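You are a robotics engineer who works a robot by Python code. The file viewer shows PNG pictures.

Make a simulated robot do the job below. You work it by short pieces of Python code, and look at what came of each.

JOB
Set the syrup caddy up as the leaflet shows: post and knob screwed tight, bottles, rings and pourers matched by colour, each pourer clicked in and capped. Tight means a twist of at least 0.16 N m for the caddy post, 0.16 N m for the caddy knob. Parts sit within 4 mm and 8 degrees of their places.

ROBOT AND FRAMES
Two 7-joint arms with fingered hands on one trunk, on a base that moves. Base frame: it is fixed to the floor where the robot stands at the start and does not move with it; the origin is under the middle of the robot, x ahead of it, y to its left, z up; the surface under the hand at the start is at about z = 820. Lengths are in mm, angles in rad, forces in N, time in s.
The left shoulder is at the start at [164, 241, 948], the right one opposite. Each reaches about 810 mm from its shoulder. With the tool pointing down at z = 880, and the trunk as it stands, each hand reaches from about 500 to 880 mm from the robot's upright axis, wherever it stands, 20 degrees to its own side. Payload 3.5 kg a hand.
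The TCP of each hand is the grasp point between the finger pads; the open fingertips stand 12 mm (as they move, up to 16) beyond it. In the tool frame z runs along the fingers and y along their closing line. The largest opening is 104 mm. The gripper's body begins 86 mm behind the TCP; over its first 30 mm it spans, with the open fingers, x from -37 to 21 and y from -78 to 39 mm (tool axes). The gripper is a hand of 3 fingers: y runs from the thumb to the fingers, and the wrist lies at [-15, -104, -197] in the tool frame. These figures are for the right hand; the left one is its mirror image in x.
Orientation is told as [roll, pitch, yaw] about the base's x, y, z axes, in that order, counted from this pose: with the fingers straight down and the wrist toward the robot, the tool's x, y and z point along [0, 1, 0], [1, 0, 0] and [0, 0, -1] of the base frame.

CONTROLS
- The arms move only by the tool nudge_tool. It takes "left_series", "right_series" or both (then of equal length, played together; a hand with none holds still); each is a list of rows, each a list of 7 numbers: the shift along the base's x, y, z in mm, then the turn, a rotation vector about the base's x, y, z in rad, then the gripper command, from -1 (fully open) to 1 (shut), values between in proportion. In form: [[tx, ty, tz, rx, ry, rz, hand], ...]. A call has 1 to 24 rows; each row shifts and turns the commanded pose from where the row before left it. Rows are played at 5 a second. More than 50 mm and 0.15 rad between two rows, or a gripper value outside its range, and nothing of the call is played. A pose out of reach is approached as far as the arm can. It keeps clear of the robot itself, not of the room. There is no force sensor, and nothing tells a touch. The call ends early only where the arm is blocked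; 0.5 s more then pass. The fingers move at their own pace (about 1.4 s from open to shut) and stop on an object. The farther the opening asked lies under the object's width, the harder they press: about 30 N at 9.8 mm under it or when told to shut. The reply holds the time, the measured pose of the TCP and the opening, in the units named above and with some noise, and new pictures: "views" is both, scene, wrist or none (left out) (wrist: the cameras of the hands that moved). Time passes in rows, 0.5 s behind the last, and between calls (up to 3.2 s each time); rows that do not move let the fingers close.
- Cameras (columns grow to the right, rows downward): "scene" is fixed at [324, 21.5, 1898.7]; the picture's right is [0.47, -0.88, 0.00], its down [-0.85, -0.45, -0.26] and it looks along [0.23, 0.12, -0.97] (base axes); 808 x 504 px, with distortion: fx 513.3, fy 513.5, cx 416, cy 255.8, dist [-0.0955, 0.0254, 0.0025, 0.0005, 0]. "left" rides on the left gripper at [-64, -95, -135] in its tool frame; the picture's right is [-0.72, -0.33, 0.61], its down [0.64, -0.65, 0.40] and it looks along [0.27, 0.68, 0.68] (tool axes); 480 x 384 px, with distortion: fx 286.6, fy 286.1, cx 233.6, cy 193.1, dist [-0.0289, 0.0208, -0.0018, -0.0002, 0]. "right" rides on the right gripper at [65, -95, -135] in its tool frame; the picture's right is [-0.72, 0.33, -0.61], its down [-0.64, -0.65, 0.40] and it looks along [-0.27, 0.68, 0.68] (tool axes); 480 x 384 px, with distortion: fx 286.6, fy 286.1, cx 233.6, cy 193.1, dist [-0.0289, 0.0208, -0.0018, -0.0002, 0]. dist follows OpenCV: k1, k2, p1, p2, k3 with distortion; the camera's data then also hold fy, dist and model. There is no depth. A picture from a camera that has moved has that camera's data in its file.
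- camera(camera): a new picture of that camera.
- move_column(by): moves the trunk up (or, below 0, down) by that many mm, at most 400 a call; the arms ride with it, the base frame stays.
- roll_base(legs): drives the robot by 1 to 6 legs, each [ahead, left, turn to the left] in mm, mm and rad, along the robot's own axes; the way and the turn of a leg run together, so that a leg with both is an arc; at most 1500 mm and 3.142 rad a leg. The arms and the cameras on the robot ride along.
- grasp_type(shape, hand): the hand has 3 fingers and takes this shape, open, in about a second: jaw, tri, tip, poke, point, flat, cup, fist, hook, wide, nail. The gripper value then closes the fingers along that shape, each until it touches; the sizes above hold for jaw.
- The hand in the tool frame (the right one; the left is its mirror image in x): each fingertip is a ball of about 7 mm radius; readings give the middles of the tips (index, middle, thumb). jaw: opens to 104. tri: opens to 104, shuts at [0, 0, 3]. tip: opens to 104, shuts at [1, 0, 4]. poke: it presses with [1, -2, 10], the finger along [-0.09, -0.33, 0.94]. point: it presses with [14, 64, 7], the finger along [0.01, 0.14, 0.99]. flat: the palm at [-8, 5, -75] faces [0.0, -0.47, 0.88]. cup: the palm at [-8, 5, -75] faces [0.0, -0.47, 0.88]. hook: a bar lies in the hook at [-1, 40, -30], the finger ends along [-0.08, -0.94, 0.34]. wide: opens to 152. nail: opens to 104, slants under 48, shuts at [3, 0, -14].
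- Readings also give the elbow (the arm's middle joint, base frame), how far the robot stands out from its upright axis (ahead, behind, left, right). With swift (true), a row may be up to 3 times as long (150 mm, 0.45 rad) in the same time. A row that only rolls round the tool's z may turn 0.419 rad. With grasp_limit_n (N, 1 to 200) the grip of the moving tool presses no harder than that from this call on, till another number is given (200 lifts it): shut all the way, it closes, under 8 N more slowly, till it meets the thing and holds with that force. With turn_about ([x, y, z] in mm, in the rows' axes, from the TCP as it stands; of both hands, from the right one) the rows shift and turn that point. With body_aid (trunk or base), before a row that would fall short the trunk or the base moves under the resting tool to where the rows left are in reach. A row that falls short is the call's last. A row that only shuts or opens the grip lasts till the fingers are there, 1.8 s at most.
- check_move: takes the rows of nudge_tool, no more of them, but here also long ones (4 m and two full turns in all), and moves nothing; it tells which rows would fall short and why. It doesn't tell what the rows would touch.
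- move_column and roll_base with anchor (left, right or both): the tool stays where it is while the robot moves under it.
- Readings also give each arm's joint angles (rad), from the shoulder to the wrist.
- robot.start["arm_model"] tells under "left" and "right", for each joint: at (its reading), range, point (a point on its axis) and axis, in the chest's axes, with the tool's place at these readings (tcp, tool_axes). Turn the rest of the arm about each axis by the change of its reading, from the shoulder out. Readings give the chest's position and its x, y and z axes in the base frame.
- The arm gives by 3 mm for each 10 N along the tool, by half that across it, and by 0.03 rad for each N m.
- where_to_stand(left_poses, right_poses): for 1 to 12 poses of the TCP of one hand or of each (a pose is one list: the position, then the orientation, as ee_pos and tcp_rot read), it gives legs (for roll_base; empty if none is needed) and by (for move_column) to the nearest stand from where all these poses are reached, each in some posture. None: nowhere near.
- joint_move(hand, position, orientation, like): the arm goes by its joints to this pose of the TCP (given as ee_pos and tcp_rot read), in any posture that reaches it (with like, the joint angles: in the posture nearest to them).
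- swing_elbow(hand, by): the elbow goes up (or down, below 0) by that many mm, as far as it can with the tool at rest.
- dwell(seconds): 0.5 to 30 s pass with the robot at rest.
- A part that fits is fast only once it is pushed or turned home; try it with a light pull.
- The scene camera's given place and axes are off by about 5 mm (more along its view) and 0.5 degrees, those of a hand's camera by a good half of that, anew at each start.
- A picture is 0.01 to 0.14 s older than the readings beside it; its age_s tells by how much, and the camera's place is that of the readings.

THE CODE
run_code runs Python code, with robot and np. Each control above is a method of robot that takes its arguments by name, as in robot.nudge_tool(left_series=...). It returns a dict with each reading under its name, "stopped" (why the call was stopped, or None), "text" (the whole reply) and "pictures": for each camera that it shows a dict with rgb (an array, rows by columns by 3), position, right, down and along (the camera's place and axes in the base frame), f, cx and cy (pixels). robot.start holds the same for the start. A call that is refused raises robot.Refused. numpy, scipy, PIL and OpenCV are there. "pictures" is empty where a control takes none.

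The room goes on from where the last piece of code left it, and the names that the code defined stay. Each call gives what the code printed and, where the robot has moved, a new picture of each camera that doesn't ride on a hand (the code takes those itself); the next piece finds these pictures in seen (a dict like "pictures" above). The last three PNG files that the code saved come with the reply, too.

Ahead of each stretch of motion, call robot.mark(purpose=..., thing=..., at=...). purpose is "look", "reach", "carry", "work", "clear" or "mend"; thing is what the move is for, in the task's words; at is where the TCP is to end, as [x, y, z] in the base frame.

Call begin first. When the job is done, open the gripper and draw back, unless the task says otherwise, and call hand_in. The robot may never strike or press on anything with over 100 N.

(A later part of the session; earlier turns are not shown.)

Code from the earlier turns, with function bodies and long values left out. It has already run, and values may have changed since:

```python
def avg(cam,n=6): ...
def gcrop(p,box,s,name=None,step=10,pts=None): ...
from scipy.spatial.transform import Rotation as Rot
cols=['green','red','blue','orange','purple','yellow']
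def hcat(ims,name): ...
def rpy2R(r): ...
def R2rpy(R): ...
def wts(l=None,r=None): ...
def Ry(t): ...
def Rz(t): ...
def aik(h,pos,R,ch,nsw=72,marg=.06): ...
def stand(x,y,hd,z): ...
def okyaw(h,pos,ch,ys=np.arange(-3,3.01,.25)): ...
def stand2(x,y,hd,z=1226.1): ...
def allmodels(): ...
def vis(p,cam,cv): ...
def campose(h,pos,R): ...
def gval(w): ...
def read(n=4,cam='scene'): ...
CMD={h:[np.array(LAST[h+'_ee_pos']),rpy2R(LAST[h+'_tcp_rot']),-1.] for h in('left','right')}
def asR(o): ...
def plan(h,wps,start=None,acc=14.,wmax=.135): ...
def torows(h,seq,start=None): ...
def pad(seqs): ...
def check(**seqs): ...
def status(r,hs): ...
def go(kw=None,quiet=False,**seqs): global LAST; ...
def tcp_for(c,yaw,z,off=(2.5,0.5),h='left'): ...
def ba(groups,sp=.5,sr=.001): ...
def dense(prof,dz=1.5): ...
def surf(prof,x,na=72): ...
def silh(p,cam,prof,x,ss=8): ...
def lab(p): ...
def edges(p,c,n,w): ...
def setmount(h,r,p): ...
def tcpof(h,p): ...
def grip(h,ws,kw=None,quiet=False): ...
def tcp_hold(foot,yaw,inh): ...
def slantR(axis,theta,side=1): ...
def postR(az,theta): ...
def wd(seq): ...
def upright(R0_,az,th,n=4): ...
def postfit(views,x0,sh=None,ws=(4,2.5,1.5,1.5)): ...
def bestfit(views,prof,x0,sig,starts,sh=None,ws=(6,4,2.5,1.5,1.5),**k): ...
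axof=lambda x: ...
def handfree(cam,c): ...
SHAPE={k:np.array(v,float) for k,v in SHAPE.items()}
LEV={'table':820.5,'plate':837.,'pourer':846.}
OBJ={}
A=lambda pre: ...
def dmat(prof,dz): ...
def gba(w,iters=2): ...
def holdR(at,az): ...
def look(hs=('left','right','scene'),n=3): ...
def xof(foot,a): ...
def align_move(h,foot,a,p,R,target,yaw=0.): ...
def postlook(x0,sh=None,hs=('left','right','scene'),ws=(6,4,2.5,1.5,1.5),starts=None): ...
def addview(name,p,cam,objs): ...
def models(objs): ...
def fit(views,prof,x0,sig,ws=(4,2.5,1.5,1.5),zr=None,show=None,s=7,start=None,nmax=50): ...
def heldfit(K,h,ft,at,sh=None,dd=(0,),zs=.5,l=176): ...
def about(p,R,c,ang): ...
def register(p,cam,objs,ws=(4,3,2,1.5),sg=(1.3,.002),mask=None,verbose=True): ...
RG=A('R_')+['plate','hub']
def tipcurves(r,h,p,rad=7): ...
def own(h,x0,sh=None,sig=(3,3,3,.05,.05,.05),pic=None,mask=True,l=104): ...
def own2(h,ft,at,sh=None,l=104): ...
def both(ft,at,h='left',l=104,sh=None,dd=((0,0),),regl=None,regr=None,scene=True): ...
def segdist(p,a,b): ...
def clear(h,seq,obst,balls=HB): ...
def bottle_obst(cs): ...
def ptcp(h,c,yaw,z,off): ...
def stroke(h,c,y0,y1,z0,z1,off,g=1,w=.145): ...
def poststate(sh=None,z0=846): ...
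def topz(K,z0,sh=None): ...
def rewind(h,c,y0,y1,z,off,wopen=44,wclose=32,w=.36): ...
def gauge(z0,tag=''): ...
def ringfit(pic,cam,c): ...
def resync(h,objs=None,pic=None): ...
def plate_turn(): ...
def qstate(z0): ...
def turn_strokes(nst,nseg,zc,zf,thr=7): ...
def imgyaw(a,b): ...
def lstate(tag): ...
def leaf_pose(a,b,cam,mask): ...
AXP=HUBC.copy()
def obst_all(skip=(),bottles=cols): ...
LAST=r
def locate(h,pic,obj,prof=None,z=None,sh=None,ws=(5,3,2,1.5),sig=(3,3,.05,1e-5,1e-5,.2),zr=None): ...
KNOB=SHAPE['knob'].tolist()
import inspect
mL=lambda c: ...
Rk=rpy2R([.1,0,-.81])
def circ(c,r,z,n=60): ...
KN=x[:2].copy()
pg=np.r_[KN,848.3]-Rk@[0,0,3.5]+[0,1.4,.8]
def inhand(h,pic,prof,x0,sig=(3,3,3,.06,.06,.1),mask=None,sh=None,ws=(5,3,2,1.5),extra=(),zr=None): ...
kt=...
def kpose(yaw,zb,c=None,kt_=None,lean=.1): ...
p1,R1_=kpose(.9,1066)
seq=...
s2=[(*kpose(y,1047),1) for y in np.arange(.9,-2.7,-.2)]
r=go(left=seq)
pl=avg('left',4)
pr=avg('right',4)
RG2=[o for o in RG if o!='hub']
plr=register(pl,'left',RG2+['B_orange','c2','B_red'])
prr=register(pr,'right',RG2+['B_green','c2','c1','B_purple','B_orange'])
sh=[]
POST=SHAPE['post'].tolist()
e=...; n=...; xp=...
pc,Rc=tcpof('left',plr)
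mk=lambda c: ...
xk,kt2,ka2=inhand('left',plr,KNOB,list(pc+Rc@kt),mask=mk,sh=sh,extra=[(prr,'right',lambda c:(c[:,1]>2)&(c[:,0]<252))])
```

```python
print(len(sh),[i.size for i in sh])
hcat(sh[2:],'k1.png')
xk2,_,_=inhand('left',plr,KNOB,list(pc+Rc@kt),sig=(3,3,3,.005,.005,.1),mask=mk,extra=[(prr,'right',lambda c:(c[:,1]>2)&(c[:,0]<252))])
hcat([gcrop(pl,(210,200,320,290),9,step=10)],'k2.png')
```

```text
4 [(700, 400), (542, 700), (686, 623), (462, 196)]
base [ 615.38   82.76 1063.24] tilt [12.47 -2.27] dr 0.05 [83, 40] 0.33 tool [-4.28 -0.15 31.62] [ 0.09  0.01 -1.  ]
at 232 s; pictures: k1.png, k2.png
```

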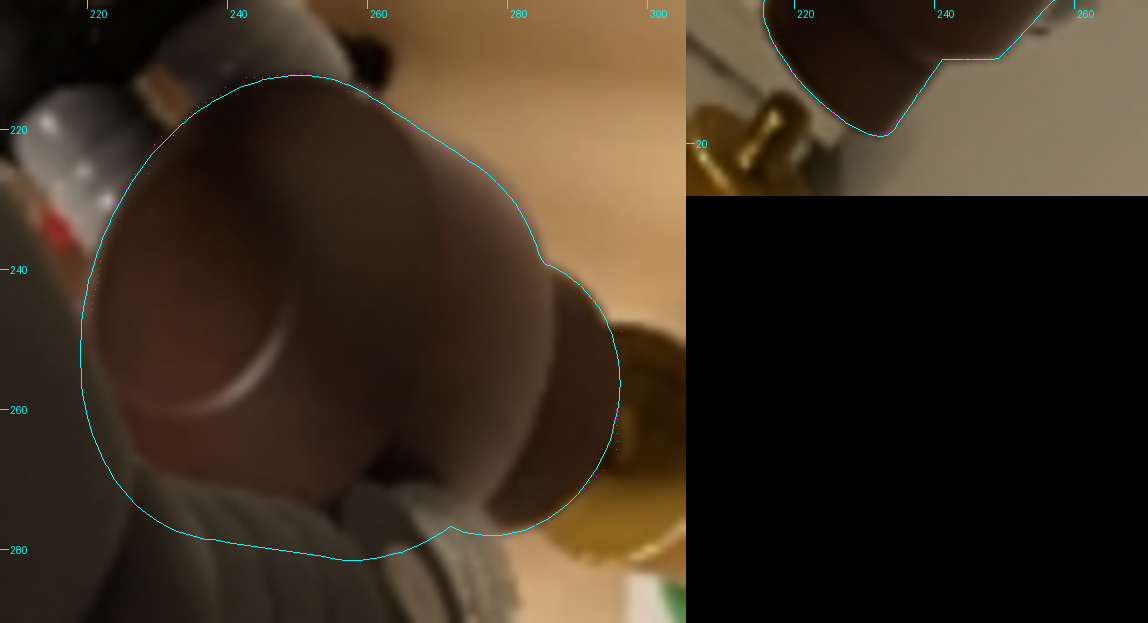

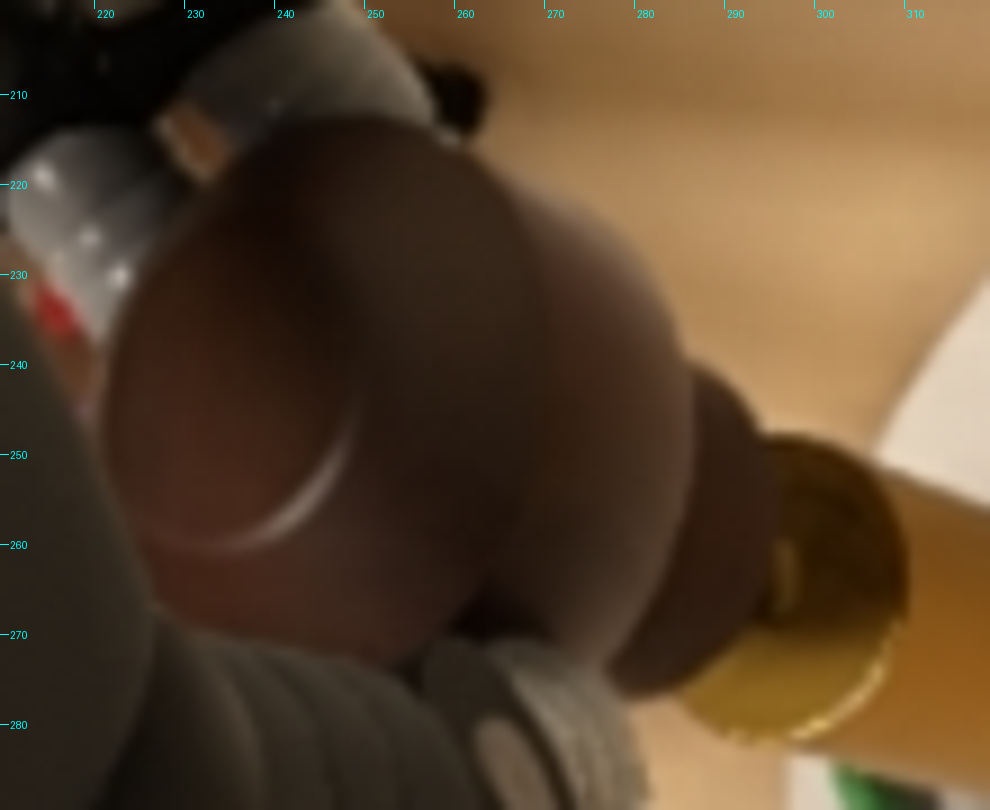

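```python
AXT=np.array([614.1,83.7])
def level_to(h,foot,a,target,yaw=0.,upto=None):
    a=a/np.linalg.norm(a);z=np.array([0,0,1.]) if upto is None else upto/np.linalg.norm(upto);w=np.cross(a,z)
    Q=Rot.from_rotvec([0,0,yaw]).as_matrix()@Rot.from_rotvec(w).as_matrix()
    return np.array(target,float)+Q@(CMD[h][0]-foot),Q@CMD[h][1]
foot=np.array([615.15,82.76,1063.35]);a=np.array([.023,-.01,1])
p1,R1_=level_to('left',foot,a,np.r_[AXT,1057.5])
p2=p1+[0,0,-10.7]
seq=plan('left',[(p1,R1_,1,4,0),(p2,R1_,1,3)])
robot.mark(purpose='carry',thing='caddy knob',at=[float(v) for v in p2])
r=go(left=seq)
def kmeas(tag='',show='k1.png',z0=None,lmask=None):
    global pl,pr,plr,prr
    pl=avg('left',3);pr=avg('right',3);sh=[]
    prr=register(pr,'right',RG2+['post','B_green','B_orange'],verbose=False,mask=lambda c:c[:,1]>25)
    pc,Rc=tcpof('left',pl)
    x,n,e=fit([(prr,'right',lambda c:(c[:,1]>2))],KNOB,[*AXT,z0 or (pc+Rc@kt2)[2]],(.5,.5,3,.01,.01,.05),show=sh,zr=(-1,20))
    print(tag,'knob',x[:3],x[3:5]*1000,n,round(e,2),'tcp-cmd',pc-CMD['left'][0],'w',LAST['left_grip_width'])
    hcat([gcrop(pr,(190,0,260,50),11,step=10)]+sh+[gcrop(pl,(190,190,330,310),5,step=20)],show);return x
x=kmeas()
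```

```text
t=233.4 left pos [612.1, 84.0, 1080.2] rot [0.076, -0.006, 0.898] err [ 0.3 -2.3  0.7] mrad [-0.  0. -2.] w 33.9 q [2.3, 0.206, -2.032, 1.934, 1.772, -1.696, 2.553] elb [538.8, 261.5, 1383.8]
 knob [ 613.76   83.69 1047.33] [-2.05 -2.33] [32] 0.26 tcp-cmd [ 0.02 -1.94  0.65] w 33.9
at 233 s; pictures: scene, k1.png
```

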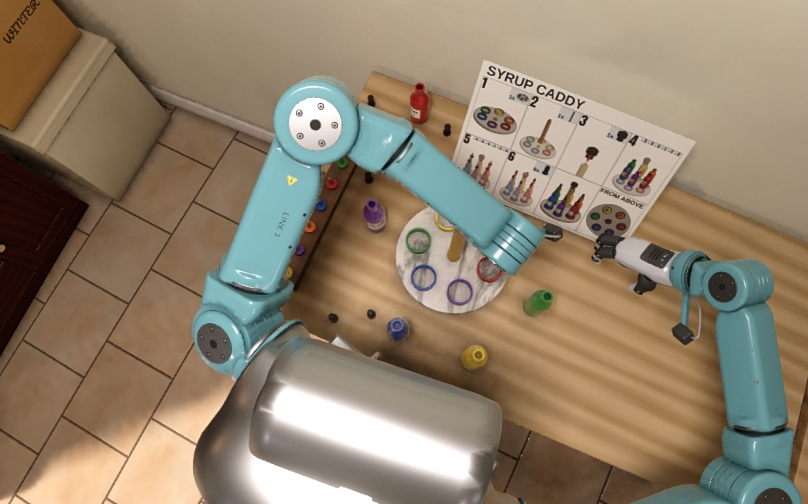

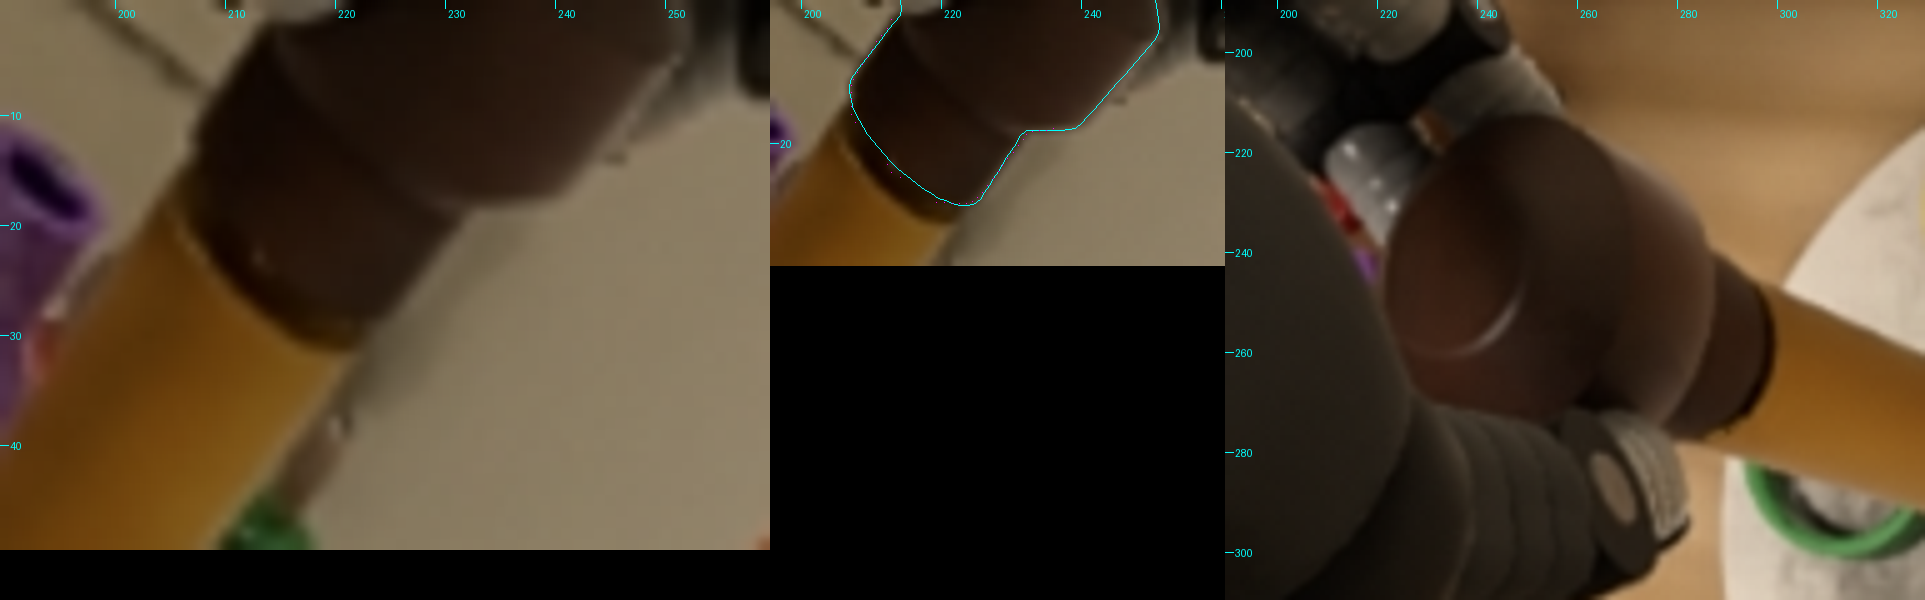

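```python
pc,Rc=tcpof('left',pl);b0=pc-CMD['left'][0];b0[2]=0
pt0=CMD['left'][0]+b0;R0_=CMD['left'][1];c=np.r_[AXT,0]
n=26;u=np.r_[.5,np.ones(n-2),.5];t=np.cumsum(u)/u.sum();seq=[]
for k in t:
    Q=Rot.from_rotvec([0,0,-3.55*k]).as_matrix()
    seq.append((c+Q@(pt0-c)-b0*(1-.65*min(1,2*k))+[0,0,-1.1*k],Q@R0_,1))
print(check(left=seq))
robot.mark(purpose='work',thing='caddy knob',at=[float(v) for v in seq[-1][0]])
r=go(left=seq)
x=kmeas();print([(a,b) for a,b,c_ in plate_turn()])
```

```text
(26, 'every row is in reach')
t=239.5 left pos [616.4, 82.5, 1079.4] rot [0.078, -0.012, -2.658] err [ 0.4 -0.4  1. ] mrad [-5.  4. -8.] w 33.4 q [1.878, 0.604, -1.682, 1.557, 2.389, -1.497, -1.599] elb [564.5, 368.9, 1267.8]
 knob [ 613.93   83.68 1046.3 ] [-7.01  0.58] [28] 0.34 tcp-cmd [-0.39  0.76  1.01] w 33.4
[('green', 0), ('red', -4), ('blue', 9), ('purple', 2)]
at 240 s; pictures: scene, k1.png
```

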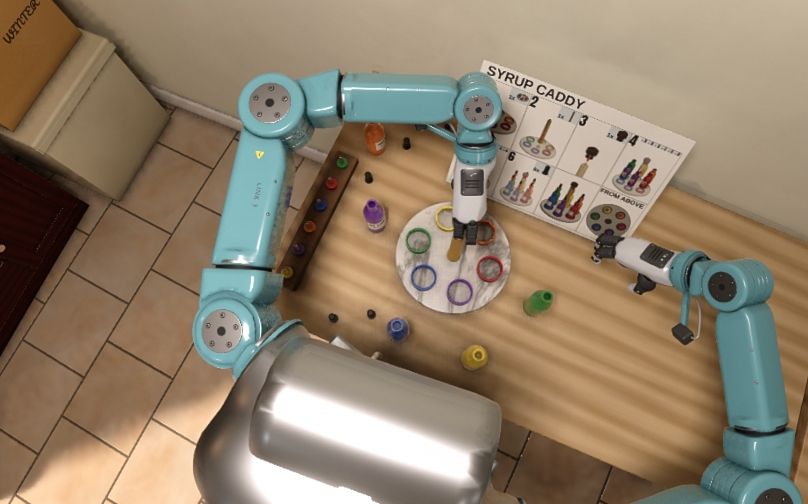

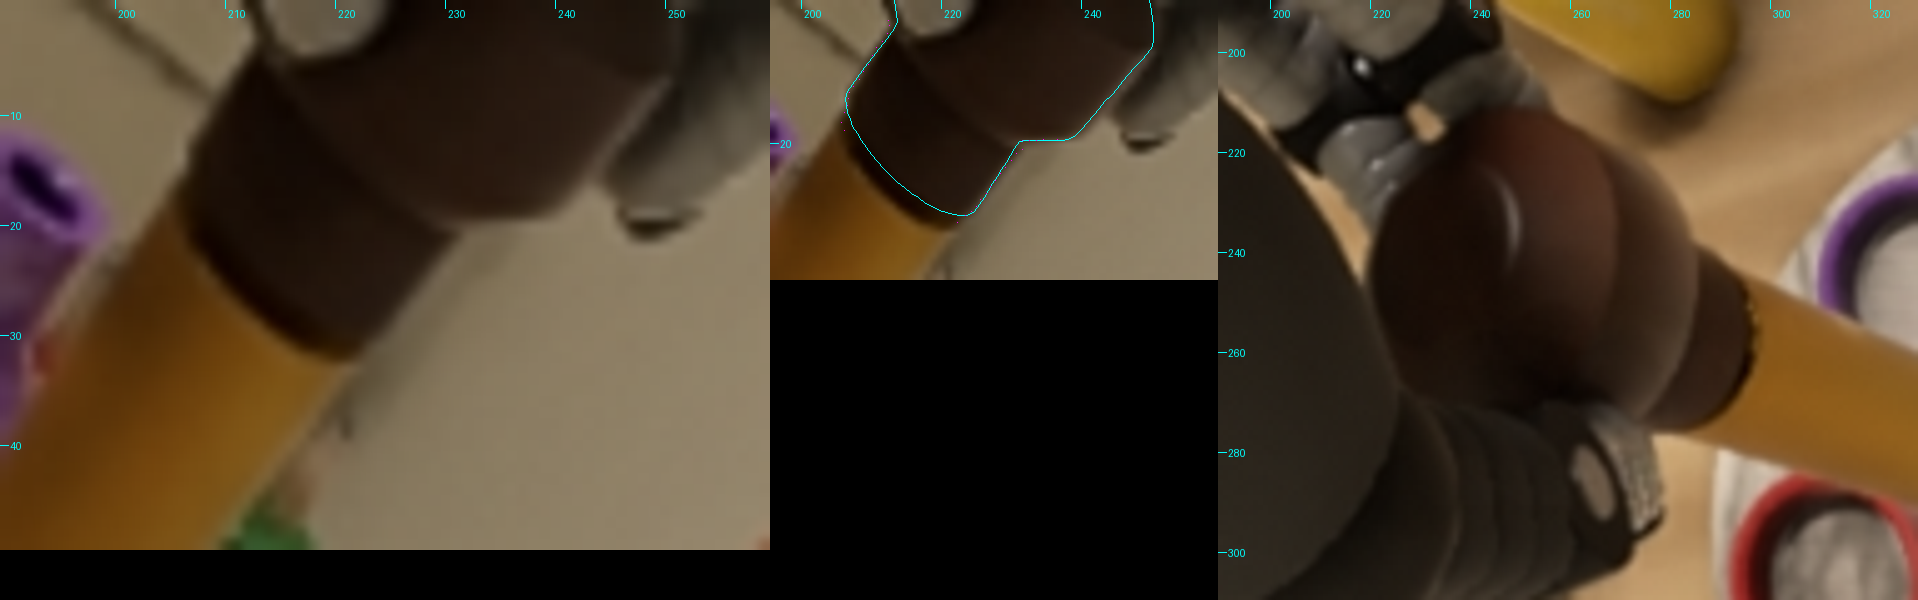

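```python
def kb(y):
    k=(0.9-y)/3.55;return np.array([.3-.7*k,-1.6+2.2*k,0])
def kp(y,z):return np.r_[AXT,z]-asR(y)@[0,-.6,0]-kb(y)
def krewind(y0,y1,z,wopen=62,w=.36):
    mid=np.r_[AXT,z]-kb((y0+y1)/2);n=int(np.ceil(abs(y1-y0)/w))+1;u=np.r_[.5,np.ones(n-2),.5];t=np.cumsum(u)/u.sum()
    s=[(CMD['left'][0],CMD['left'][1],gval(wopen)),(mid,asR(y0),gval(wopen))]
    s+=[(mid,asR(y0+(y1-y0)*k),gval(wopen)) for k in t]
    s+=[(kp(y1,z),asR(y1),gval(50)),(kp(y1,z),asR(y1),1.)]
    return s
def kstroke(y0,y1,z0,z1,w=.145):
    n=int(np.ceil(abs(y1-y0)/w))+1;u=np.r_[.5,np.ones(n-2),.5];t=np.cumsum(u)/u.sum()
    return [(kp(y0+(y1-y0)*k,z0+(z1-z0)*k),asR(y0+(y1-y0)*k),1.) for k in t]
zb=1046.3;NS=1
for i in range(2):
    z=zb+32
    robot.mark(purpose='work',thing='caddy knob',at=[float(v) for v in kp(-2.65,z)])
    r=go(left=krewind(-2.65,.9,z)+kstroke(.9,-2.65,z,z-1.0));NS+=1
    x=kmeas(NS,z0=zb-.7,show='k%d.png'%i);zb=x[2]
    print(r['left_fingertips'])
    if r['left_grip_width']<31:break
```

```text
t=251.0 left pos [614.7, 80.6, 1079.2] rot [-0.002, -0.004, -2.655] err [ 0.7 -2.2  1.9] mrad [-0.  4. -5.] w 30.3 q [1.883, 0.557, -1.691, 1.517, 2.393, -1.55, -1.548] elb [567.7, 354.0, 1275.3]
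2 knob [ 613.99   83.71 1043.31] [-3.2  -3.57] [39] 0.16 tcp-cmd [-0.94 -0.79  0.6 ] w 30.3
[[-8.6, 21.3, 4.4], [9.3, 21.0, 3.3], [-1.2, -26.6, 2.9]]
at 251 s; pictures: scene, k0.png
```

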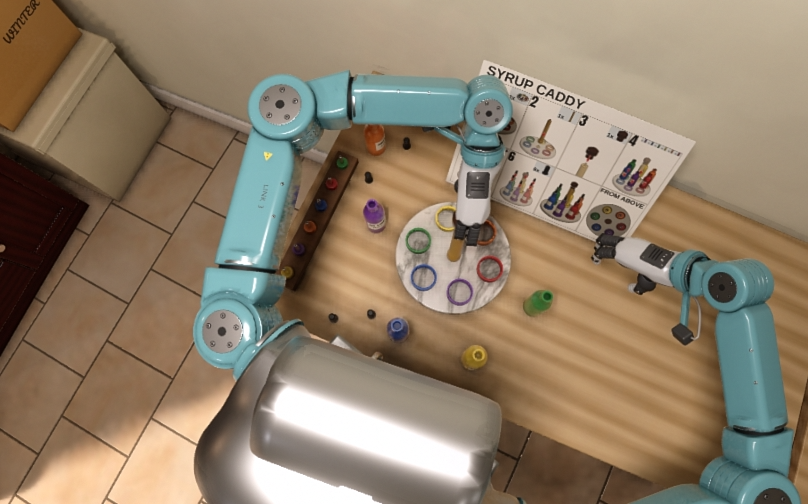

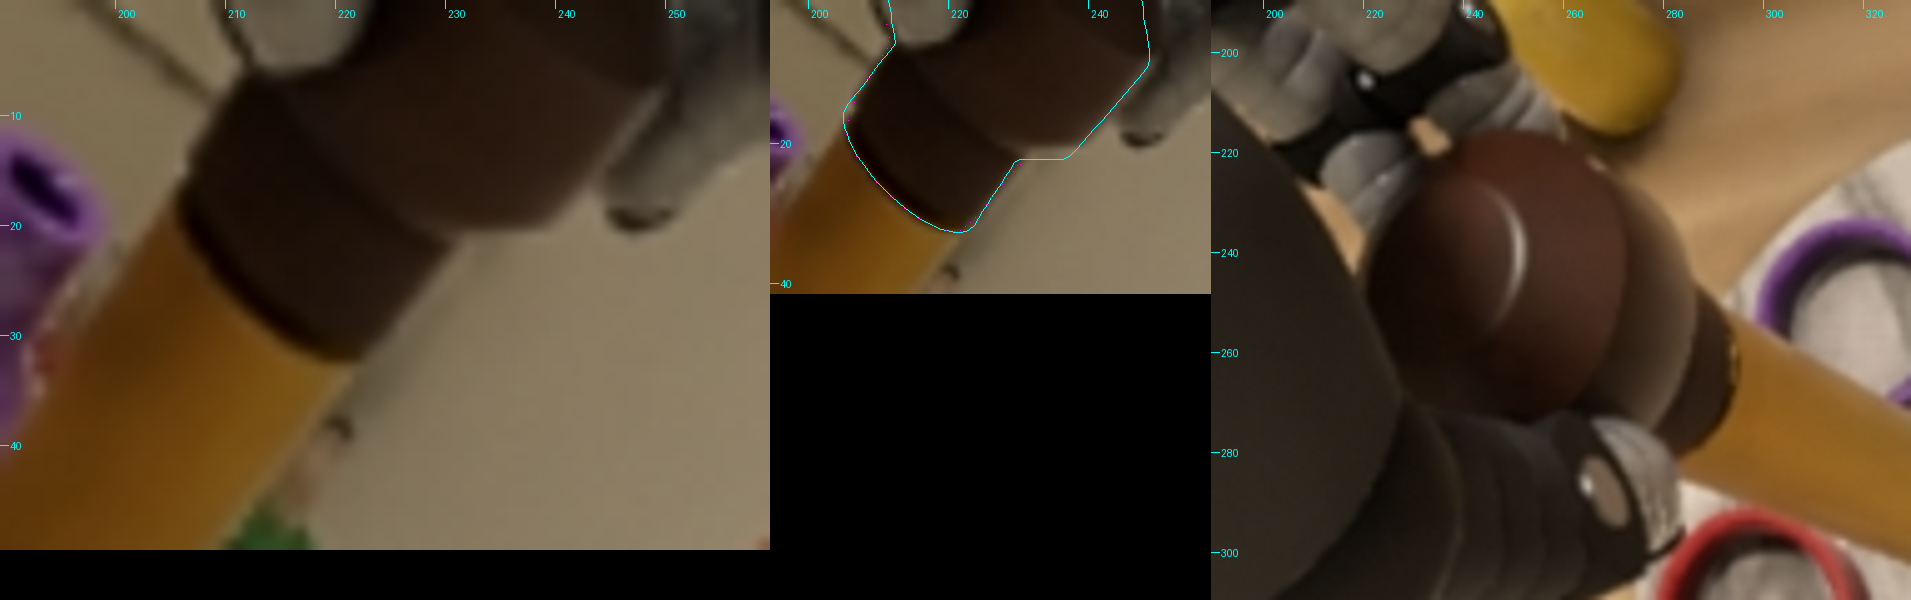

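```python
def kgap(pr_,show=None):
    p=register(pr_,'right',RG2+['post','B_green','B_orange'],verbose=False,mask=lambda c:c[:,1]>33)
    g=np.asarray(p['rgb'],float).sum(2)
    from scipy.ndimage import map_coordinates as mc
    xs=np.arange(232.5,236.6,1.);ys=np.arange(14,29,.1);out=[]
    for x_ in xs:
        v=mc(g,[ys,np.full_like(ys,x_)],order=1);th=(v[:10].mean()+v[-10:].mean())/2;out.append(ys[np.argmax(v>th)])
    ye=np.mean(out);ests=[]
    for z in (1042,1048):
        c=silh(p,'right',dense(KNOB),np.r_[AXT,z,0,0,0],ss=6)[0];m=(c[:,0]>232)&(c[:,0]<237)&(c[:,1]>10);ests.append(np.polyval(np.polyfit(c[m,0],c[m,1],1),xs.mean()))
    return 1042+6*(ye-ests[0])/(ests[1]-ests[0]),ye,ests
print(kgap(pr))
plr=register(pl,'left',RG2+['B_yellow','B_blue','post'],mask=lambda c:(c[:,0]>296)|(c[:,1]<200))
sh=[];pc,Rc=tcpof('left',plr)
xk,kt3,ka3=inhand('left',plr,KNOB,[*AXT,1046],sig=(1,1,2,.003,.003,.1),mask=lambda c:mk(c)&(c[:,1]<268),sh=sh)
print(pc-CMD['left'][0]);hcat(sh,'k1.png')
```

```text
(np.float64(1045.8200160874871), np.float64(20.55999999999998), [np.float64(23.285923042536467), np.float64(19.004386556658062)])
reg left shift [-0.84  0.35  0.7 ] mrad [-4.71 -1.83 -4.76] n 1168 med 0.24
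base [ 614.29   84.2  1048.04] tilt [-0.2   1.44] dr 0.05 [74] 0.41 tool [-1.16 -2.3  30.43] [-0.  0. -1.]
[-1.01 -0.69  1.18]
at 251 s; pictures: k1.png
```

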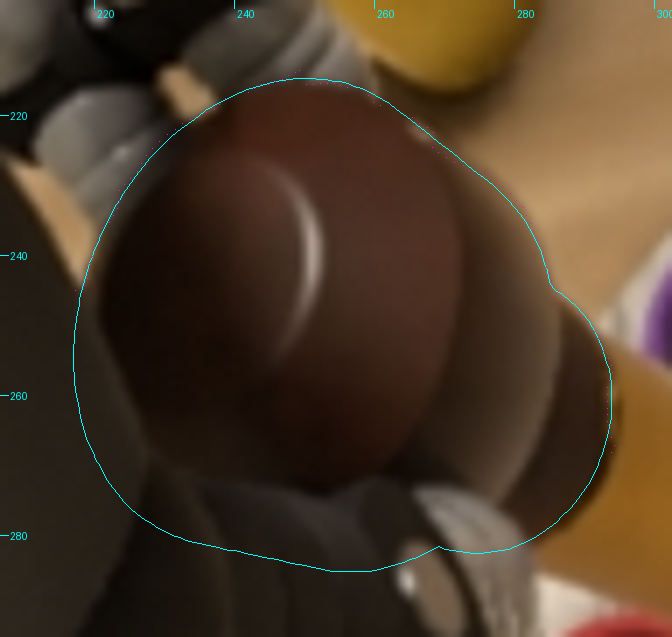

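```python
def kb(y):
    k=(0.9-y)/3.55;return np.array([.3-1.0*k,-1.6+1.1*k,0])
zb=1045.8
def kcycle(y1=-2.65,dz=.9,kw=None):
    global zb,NS,pl,pr
    z=zb+31.5
    robot.mark(purpose='work',thing='caddy knob',at=[float(v) for v in kp(y1,z)])
    r=go(left=krewind(R2rpy(CMD['left'][1])[2],.9,z)+kstroke(.9,y1,z,z-dz),kw=kw);NS+=1
    pr=avg('right',4);pl=avg('left',2);g=kgap(pr)[0];pc,Rc=tcpof('left',pl)
    print(NS,'base %.2f'%g,r['left_fingertips'],'mrad',Rot.from_matrix(Rc@CMD['left'][1].T).as_rotvec()*1000,pc-CMD['left'][0]);zb=g;return r
ims=[]
for i in range(3):
    r=kcycle();ims.append(gcrop(pr,(190,0,260,50),9,step=10))
    if zb<1043.4 or r['left_grip_width']<28:break
hcat(ims,'k1.png');print([(a,b) for a,b,c_ in plate_turn()])
```

```text
t=262.4 left pos [614.1, 81.1, 1078.4] rot [-0.004, -0.004, -2.659] err [-0.2 -2.8  2. ] mrad [ 2.  5. -9.] w 33.3 q [1.874, 0.559, -1.681, 1.52, 2.382, -1.555, -1.545] elb [565.7, 356.3, 1271.8]
3 base 1045.42 [[-8.4, 21.7, 4.1], [9.8, 20.7, 3.6], [1.0, -26.3, 3.0]] mrad [ 2.3   3.33 -6.  ] [-1.17 -1.35  1.25]
t=274.0 left pos [613.4, 81.7, 1080.0] rot [0.0, -0.003, -2.663] err [-0.9 -2.2  4. ] mrad [ -1.   3. -13.] w 30.3 q [1.871, 0.559, -1.693, 1.518, 2.382, -1.546, -1.559] elb [565.5, 357.1, 1271.6]
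4 base 1044.57 [[-9.2, 20.8, 4.2], [9.0, 20.8, 4.9], [1.3, -26.4, 2.9]] mrad [-1.36  1.78 -9.85] [-1.85 -1.43  2.42]
t=285.6 left pos [614.5, 81.4, 1080.7] rot [0.001, -0.005, -2.66] err [ 0.2 -2.5  5.5] mrad [ -3.   4. -10.] w 31.8 q [1.852, 0.56, -1.648, 1.515, 2.363, -1.569, -1.538] elb [566.3, 356.0, 1265.8]
5 base 1043.81 [[-9.7, 21.7, 3.6], [9.8, 21.1, 4.5], [1.5, -25.4, 3.4]] mrad [-3.85  6.1  -6.86] [-1.13 -2.03  3.25]
[('green', -1), ('red', -5), ('blue', 8), ('purple', 0)]
at 286 s; pictures: scene, k1.png
```

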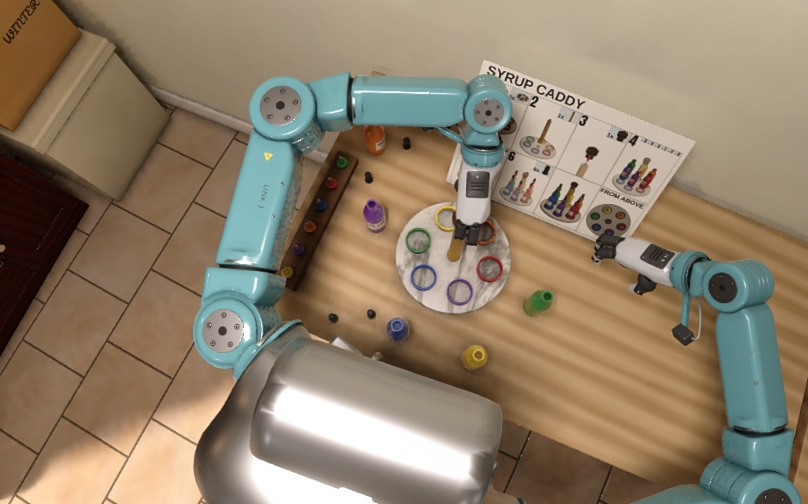

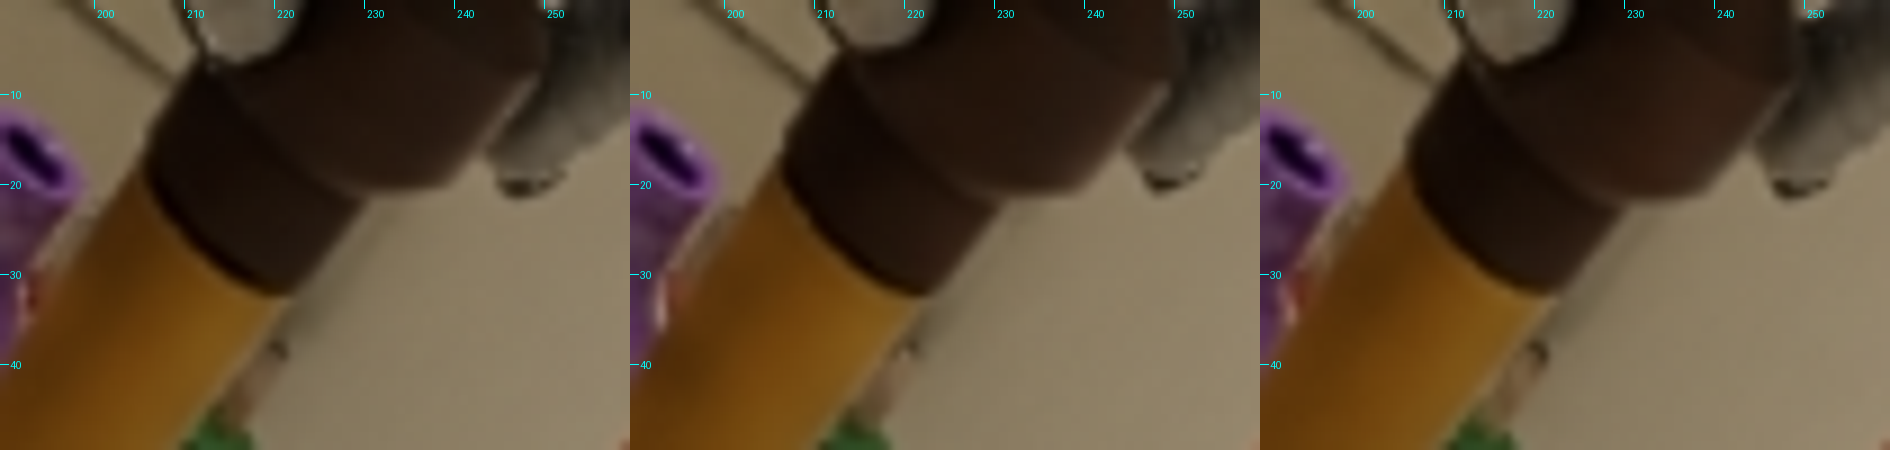

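```python
def ksync():
    p=register(avg('left',2),'left',RG2+['B_yellow','B_blue','B_green','B_orange','B_red'],verbose=False)
    pc,Rc=tcpof('left',p);y=R2rpy(Rc)[2];print('sync',pc-CMD['left'][0],Rot.from_matrix(Rc@CMD['left'][1].T).as_rotvec()*1000)
    Q=Rot.from_rotvec(.5*Rot.from_matrix(Rc@CMD['left'][1].T).as_rotvec()).as_matrix()
    CMD['left']=[pc-kb(y),Q@CMD['left'][1],CMD['left'][2]]
ksync();r=kcycle(dz=.7);ims=[gcrop(pr,(190,0,260,50),9,step=10)]
ksync();r=kcycle(y1=-1.2,dz=.4);ims+=[gcrop(pr,(190,0,260,50),9,step=10)]
hcat(ims,'k1.png')
```

```text
sync [-0.14 -2.2   3.76] [-2.76  5.35  0.26]
t=297.1 left pos [614.5, 82.6, 1076.7] rot [0.005, 0.002, -2.666] err [ 0.2 -1.3  2.1] mrad [ -3.  -4. -16.] w 29.7 q [1.855, 0.564, -1.674, 1.524, 2.365, -1.55, -1.559] elb [568.8, 358.3, 1269.8]
6 base 1044.48 [[-9.0, 22.4, 4.6], [8.2, 19.0, 4.8], [0.2, -26.3, 2.7]] mrad [ -4.72  -1.21 -19.46] [-2.21 -0.56  1.9 ]
sync [-3.34 -3.04  1.31] [ -4.24  -2.47 -11.68]
t=306.9 left pos [623.6, 87.3, 1076.7] rot [-0.003, -0.01, -1.202] err [9.  3.2 1.1] mrad [-10.  -1.  -2.] w 28.3 q [2.236, 0.894, -2.039, 2.145, 1.749, -0.724, 0.157] elb [499.1, 451.5, 1322.7]
7 base 1041.50 [[-10.1, 20.2, 4.2], [8.4, 13.1, 1.8], [2.8, -26.4, 1.6]] mrad [-8.05 -1.45 -0.76] [ 7.21  4.4  -0.01]
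at 307 s; pictures: scene, k1.png
```

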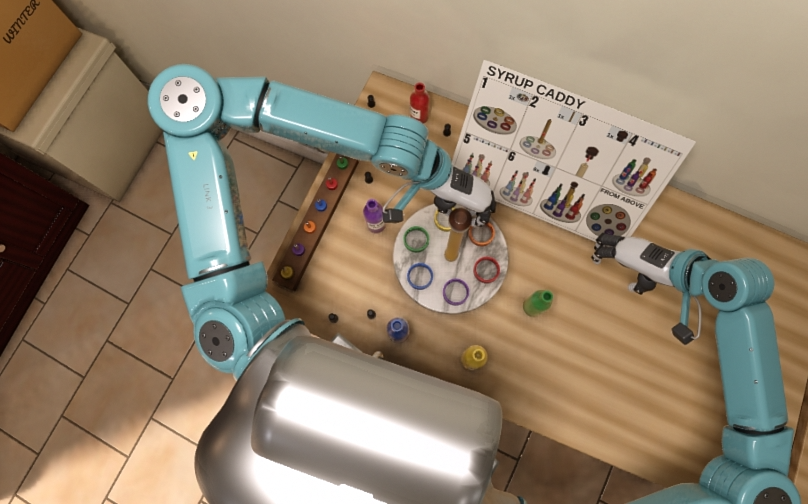

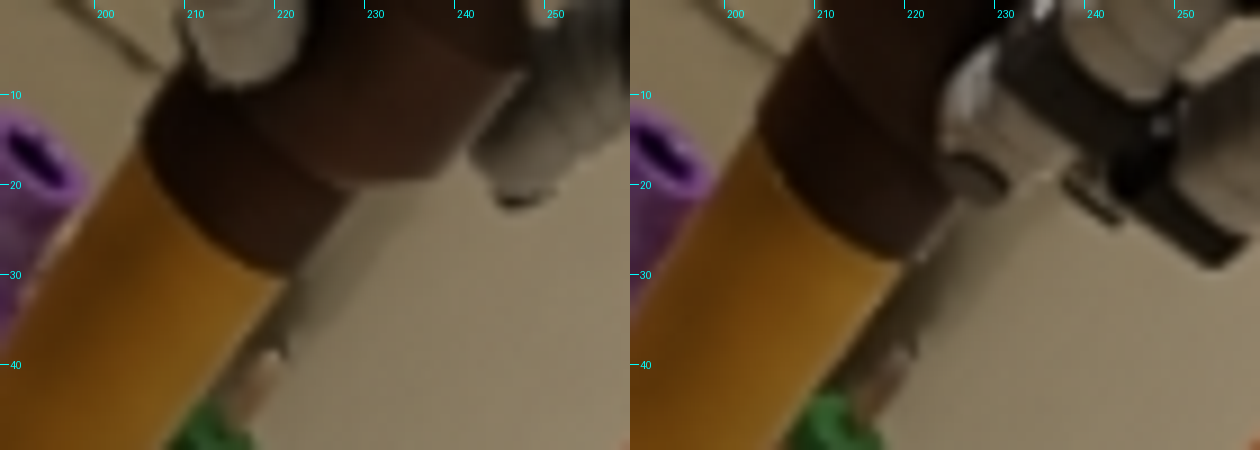

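```python
ps=avg('scene',5);pl=avg('left',4);pr=avg('right',4)
BOT=['B_'+c for c in cols];CAPS=['c%d'%i for i in range(1,7)]
prr=register(pr,'right',['B_green','B_orange','B_red','B_purple','B_blue','c1','c2','c4'])
plr=register(pl,'left',['B_green','B_yellow','B_blue'])
psr=register(ps,'scene',['B_green','B_yellow','B_blue','c5','c6','c4'],sg=(.3,.0005))
def ringloc(views,sig=6,ws=(7,5,3,2,1.5),sh=None,x0=None):
    out={}
    for c in cols:
        xy=OBJ['R_'+c][2] if x0 is None else x0[c]
        x,n,e=fit(views,SHAPE['ring'].tolist(),[*xy,LEV['plate']],(sig,sig,.05,1e-5,1e-5,.05),ws=ws,show=sh);out[c]=x[:2]
        print(c,x[:2],x[:2]-OBJ['R_'+c][2],n,round(e,2))
    return out
def rigid(out):
    A=np.array([OBJ['R_'+c][2] for c in out]);B=np.array(list(out.values()));a=A-A.mean(0);b=B-B.mean(0)
    th=np.arctan2((a[:,0]*b[:,1]-a[:,1]*b[:,0]).sum(),(a*b).sum());Q=np.array([[np.cos(th),-np.sin(th)],[np.sin(th),np.cos(th)]])
    print('turn %.3f'%th,'shift',B.mean(0)-A.mean(0),'res',np.abs(b-a@Q.T).max());return th,Q,A.mean(0),B.mean(0)
o=ringloc([(psr,'scene'),(prr,'right')]);rigid(o)
pc,Rc=tcpof('left',plr);print(pc,tcpof('left',pl)[0],CMD['left'][0],LAST['left_ee_pos'])
hcat([gcrop(pl,(0,0,480,384),2,step=40),gcrop(ps,(385,180,525,320),5.5,step=10)],'k1.png')
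gcrop(pr,(0,0,320,260),3.5,'k2.png',step=20)
```

```text
reg right shift [-0.04 -0.05  1.33] mrad [ 0.34 -1.49  0.29] n 640 med 0.20
reg left shift [ 0.12 -0.81 -0.62] mrad [ 1.18 -0.94  1.41] n 229 med 0.16
reg scene shift [-0.01 -0.01 -0.01] mrad [ 0.    0.02 -0.1 ] n 295 med 0.18
green [605.84 169.08] [0.99 4.47] [74, 31] 0.24
red [617.72   5.89] [-5.25  3.96] [75, 98] 0.09
blue [537.94 123.53] [-1.16  7.43] [76, 95] 0.13
orange [685.46  52.39] [-3.46  1.84] [40, 77] 0.28
purple [544.    41.63] [-4.28  6.88] [76, 105] 0.12
yellow [679.47 132.92] [-0.44  1.09] [27, 52] 0.32
turn -0.039 shift [-2.27  4.28] res 0.5684410325795852
[ 622.05   87.48 1075.13] [ 621.82   88.49 1075.57] [ 614.61   84.09 1075.58] [623.6, 87.3, 1076.7]
at 307 s; pictures: k1.png, k2.png
```

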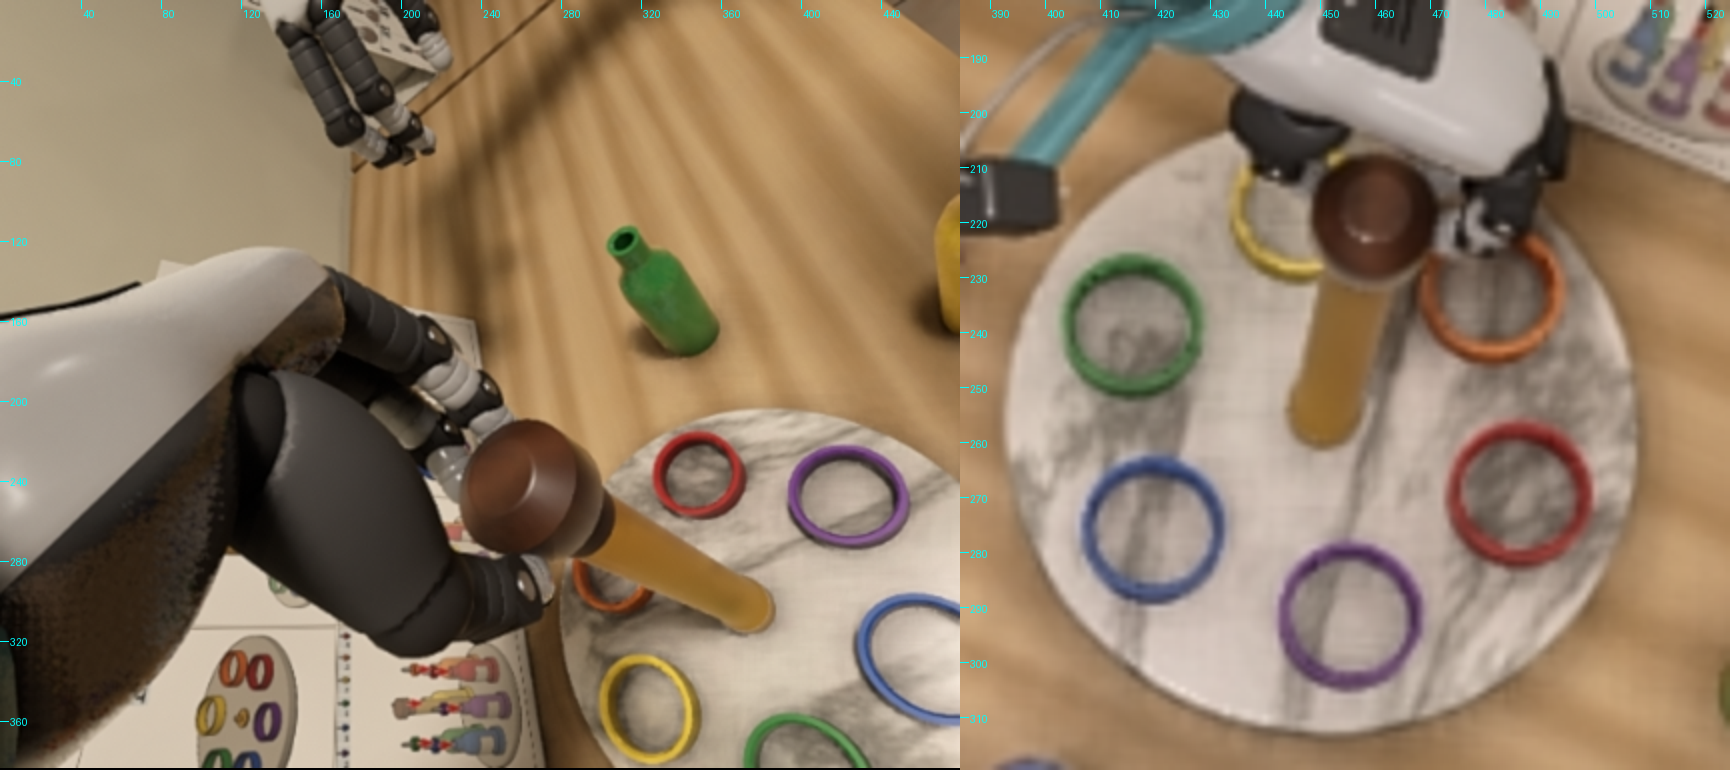

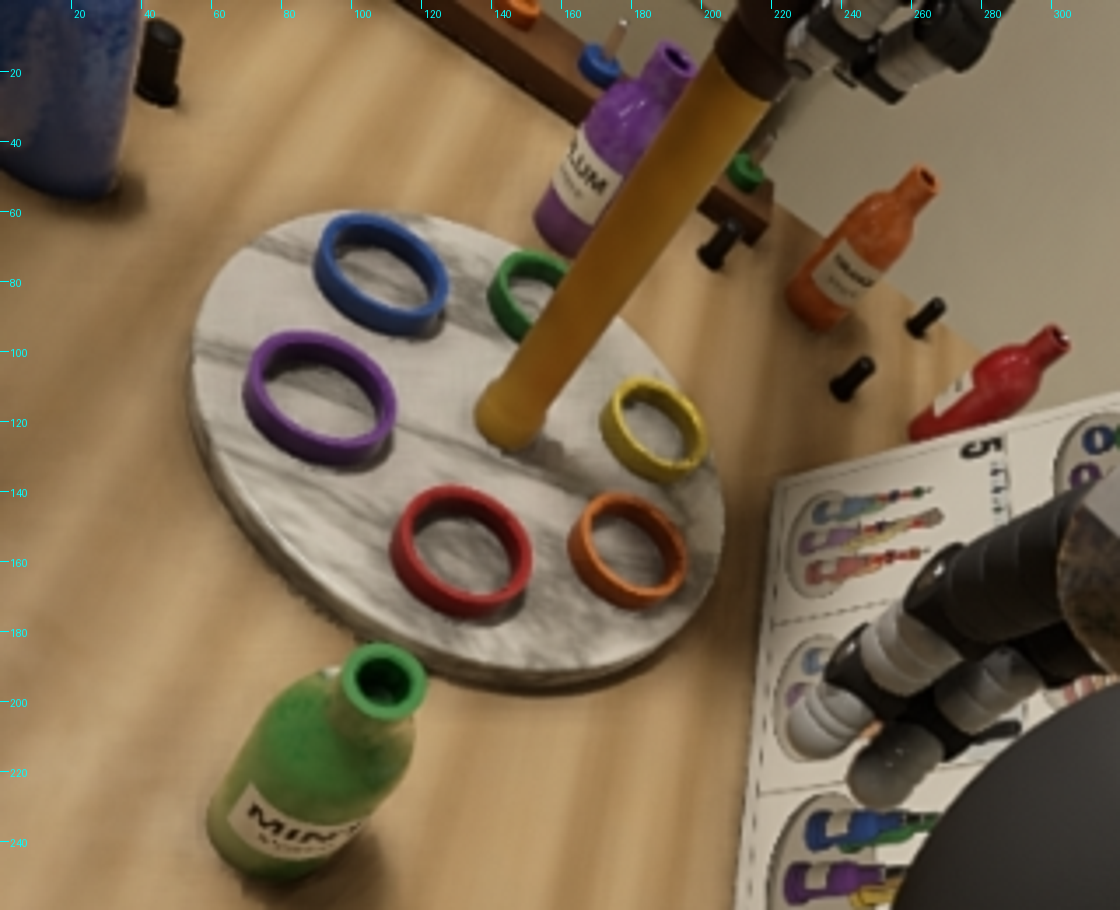

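```python
def rawpose(h,n=6):
    P=[tcpof(h,avg(h,1)) for _ in range(n)]
    return np.mean([p for p,_ in P],0),Rot.from_matrix([R for _,R in P]).mean().as_matrix()
def regpose(h,objs,n=5,mask=None):
    p=avg(h,n);q=register(p,h,objs,verbose=False,mask=mask);return tcpof(h,q)+(q,)
A0=rawpose('left');B0=regpose('left',['B_green','B_yellow'])
robot.mark(purpose='work',thing='caddy knob',at=[float(v) for v in A0[0]])
r=grip('left',[64])
A1=rawpose('left');B1=regpose('left',['B_green','B_yellow'])
for a,b in ((A0,A1),(B0,B1)):print('moved',b[0]-a[0],'mrad',Rot.from_matrix(b[1]@a[1].T).as_rotvec()*1000)
print(A1[0],CMD['left'][0])
ps=avg('scene',5);pr=avg('right',4);pl=B1[2]
prr=register(pr,'right',['B_green','B_orange','B_red','B_purple','B_blue','c1','c2','c4'])
psr=register(ps,'scene',['B_green','B_yellow','B_blue','c5','c6','c4'],sg=(.3,.0005))
o=ringloc([(psr,'scene'),(prr,'right'),(pl,'left',lambda c:handfree('left',c))],x0=o,sig=3,ws=(4,3,2,1.5));RGD=rigid(o)
hcat([gcrop(pl,(190,180,400,340),4,step=20),gcrop(pr,(190,0,260,50),11,step=10)],'k1.png')
```

```text
t=309.0 left pos [619.9, 89.6, 1074.4] rot [-0.008, 0.004, -1.209] err [ 5.3  5.5 -1.2] mrad [ 1.  9. -9.] w 64.9 q [2.232, 0.892, -2.039, 2.143, 1.759, -0.733, 0.145] elb [499.9, 449.9, 1321.0]
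moved [-3.05  1.86 -1.53] mrad [10.18  7.01 -7.6 ]
moved [-2.3   1.41 -1.64] mrad [10.5   9.02 -7.21]
[ 618.77   90.35 1074.04] [ 614.61   84.09 1075.58]
reg right shift [ 0.01 -0.12  1.2 ] mrad [ 0.48 -1.31  0.3 ] n 636 med 0.20
reg scene shift [-0.01 -0.01 -0.01] mrad [-0.    0.02 -0.13] n 294 med 0.17
green [605.99 169.07] [1.13 4.46] [71, 32, 74] 0.18
red [617.87   5.94] [-5.1   4.01] [75, 100, 122] 0.13
blue [538.28 123.27] [-0.82  7.17] [76, 96, 121] 0.14
orange [685.58  51.9 ] [-3.35  1.35] [41, 83, 32] 0.24
purple [544.21  41.6 ] [-4.08  6.85] [76, 108, 142] 0.13
yellow [679.43 133.34] [-0.48  1.5 ] [33, 53, 87] 0.16
turn -0.039 shift [-2.12  4.22] res 0.19217326255568423
at 309 s; pictures: scene, k1.png
```

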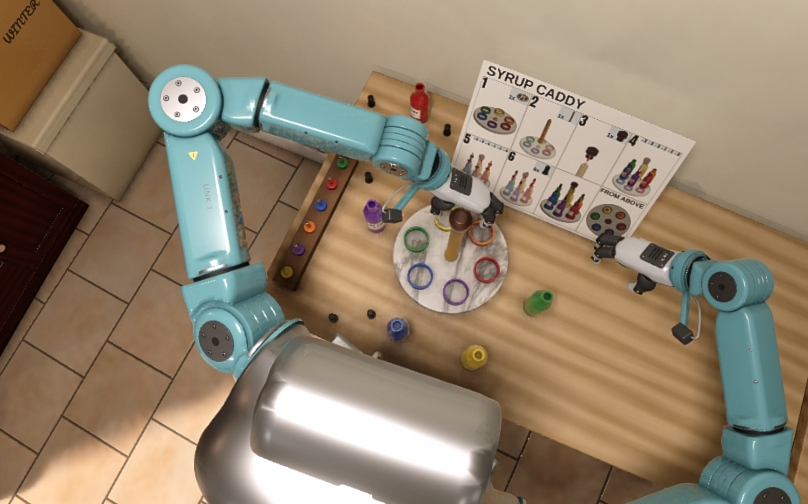

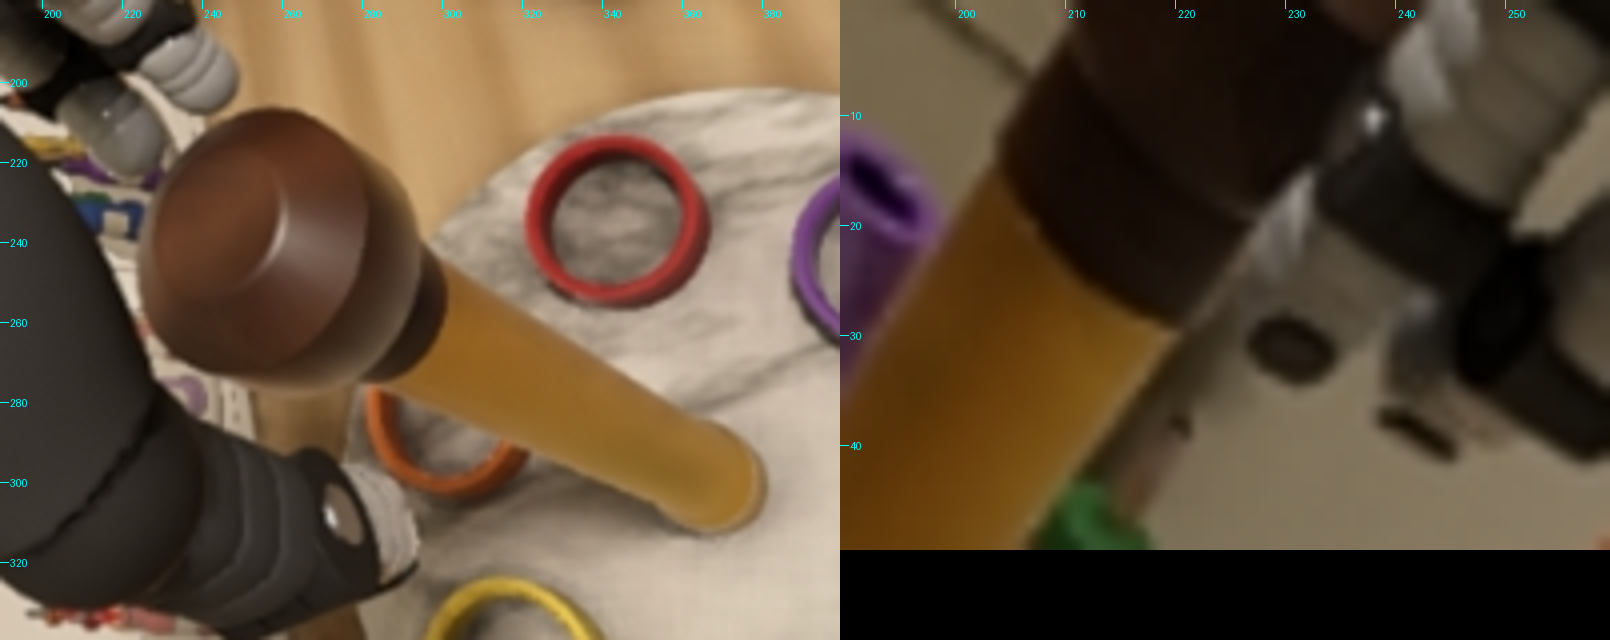

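```python
th,Q2,c0,c1_=RGD
for k in ['R_'+c for c in cols]+['plate','hub','post']:OBJ[k][2]=Q2@(OBJ[k][2]-c0)+c1_
AXP=OBJ['post'][2].copy();HUBC=AXP.copy()
OBJ['knob']=['knob','knobfoot',AXP.copy()];LEV['knobfoot']=1042.6
REGL=['B_green','B_yellow']+RG2
plr=register(pl,'left',REGL)
prr=register(pr,'right',RG2+['B_green','B_orange','B_red','B_purple','B_blue','c1','c2','c4'])
sh=[]
xp,n,e=fit([(plr,'left',lambda c:c[:,0]>304),(prr,'right',lambda c:c[:,1]>32)],POST,[*AXP,842.4],(2,2,.3,.01,.01,.1));print('post',xp[:3],xp[3:5]*1000,n,'top',xp[:3]+200*axof(xp))
xk,kt3,ka3=inhand('left',plr,KNOB,[*AXP,1042.6],sig=(2,2,2,.002,.002,.1),sh=sh,mask=lambda c:(c[:,0]<293)&(c[:,0]>226),extra=[(prr,'right',lambda c:(c[:,1]>2)&(c[:,0]<222))])
pc,Rc=tcpof('left',plr);print(pc,R2rpy(Rc));hcat(sh,'k1.png')
```

```text
reg left shift [-0.06 -0.25  0.18] mrad [-0.89  0.28 -0.03] n 1090 med 0.15
reg right shift [-0.07  0.01  0.89] mrad [ 0.52 -0.85 -0.01] n 1516 med 0.20
post [611.83  87.69 842.47] [-0.44  0.49] [153, 174] top [ 611.75   87.79 1042.47]
base [ 611.75   87.21 1043.73] tilt [-0.06 -0.28] dr 0.07 [104, 32] 0.22 tool [-7.83 -1.18 29.94] [-0.01 -0.   -1.  ]
[ 619.68   88.81 1073.63] [-0.    0.   -1.21]
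at 309 s; pictures: k1.png
```

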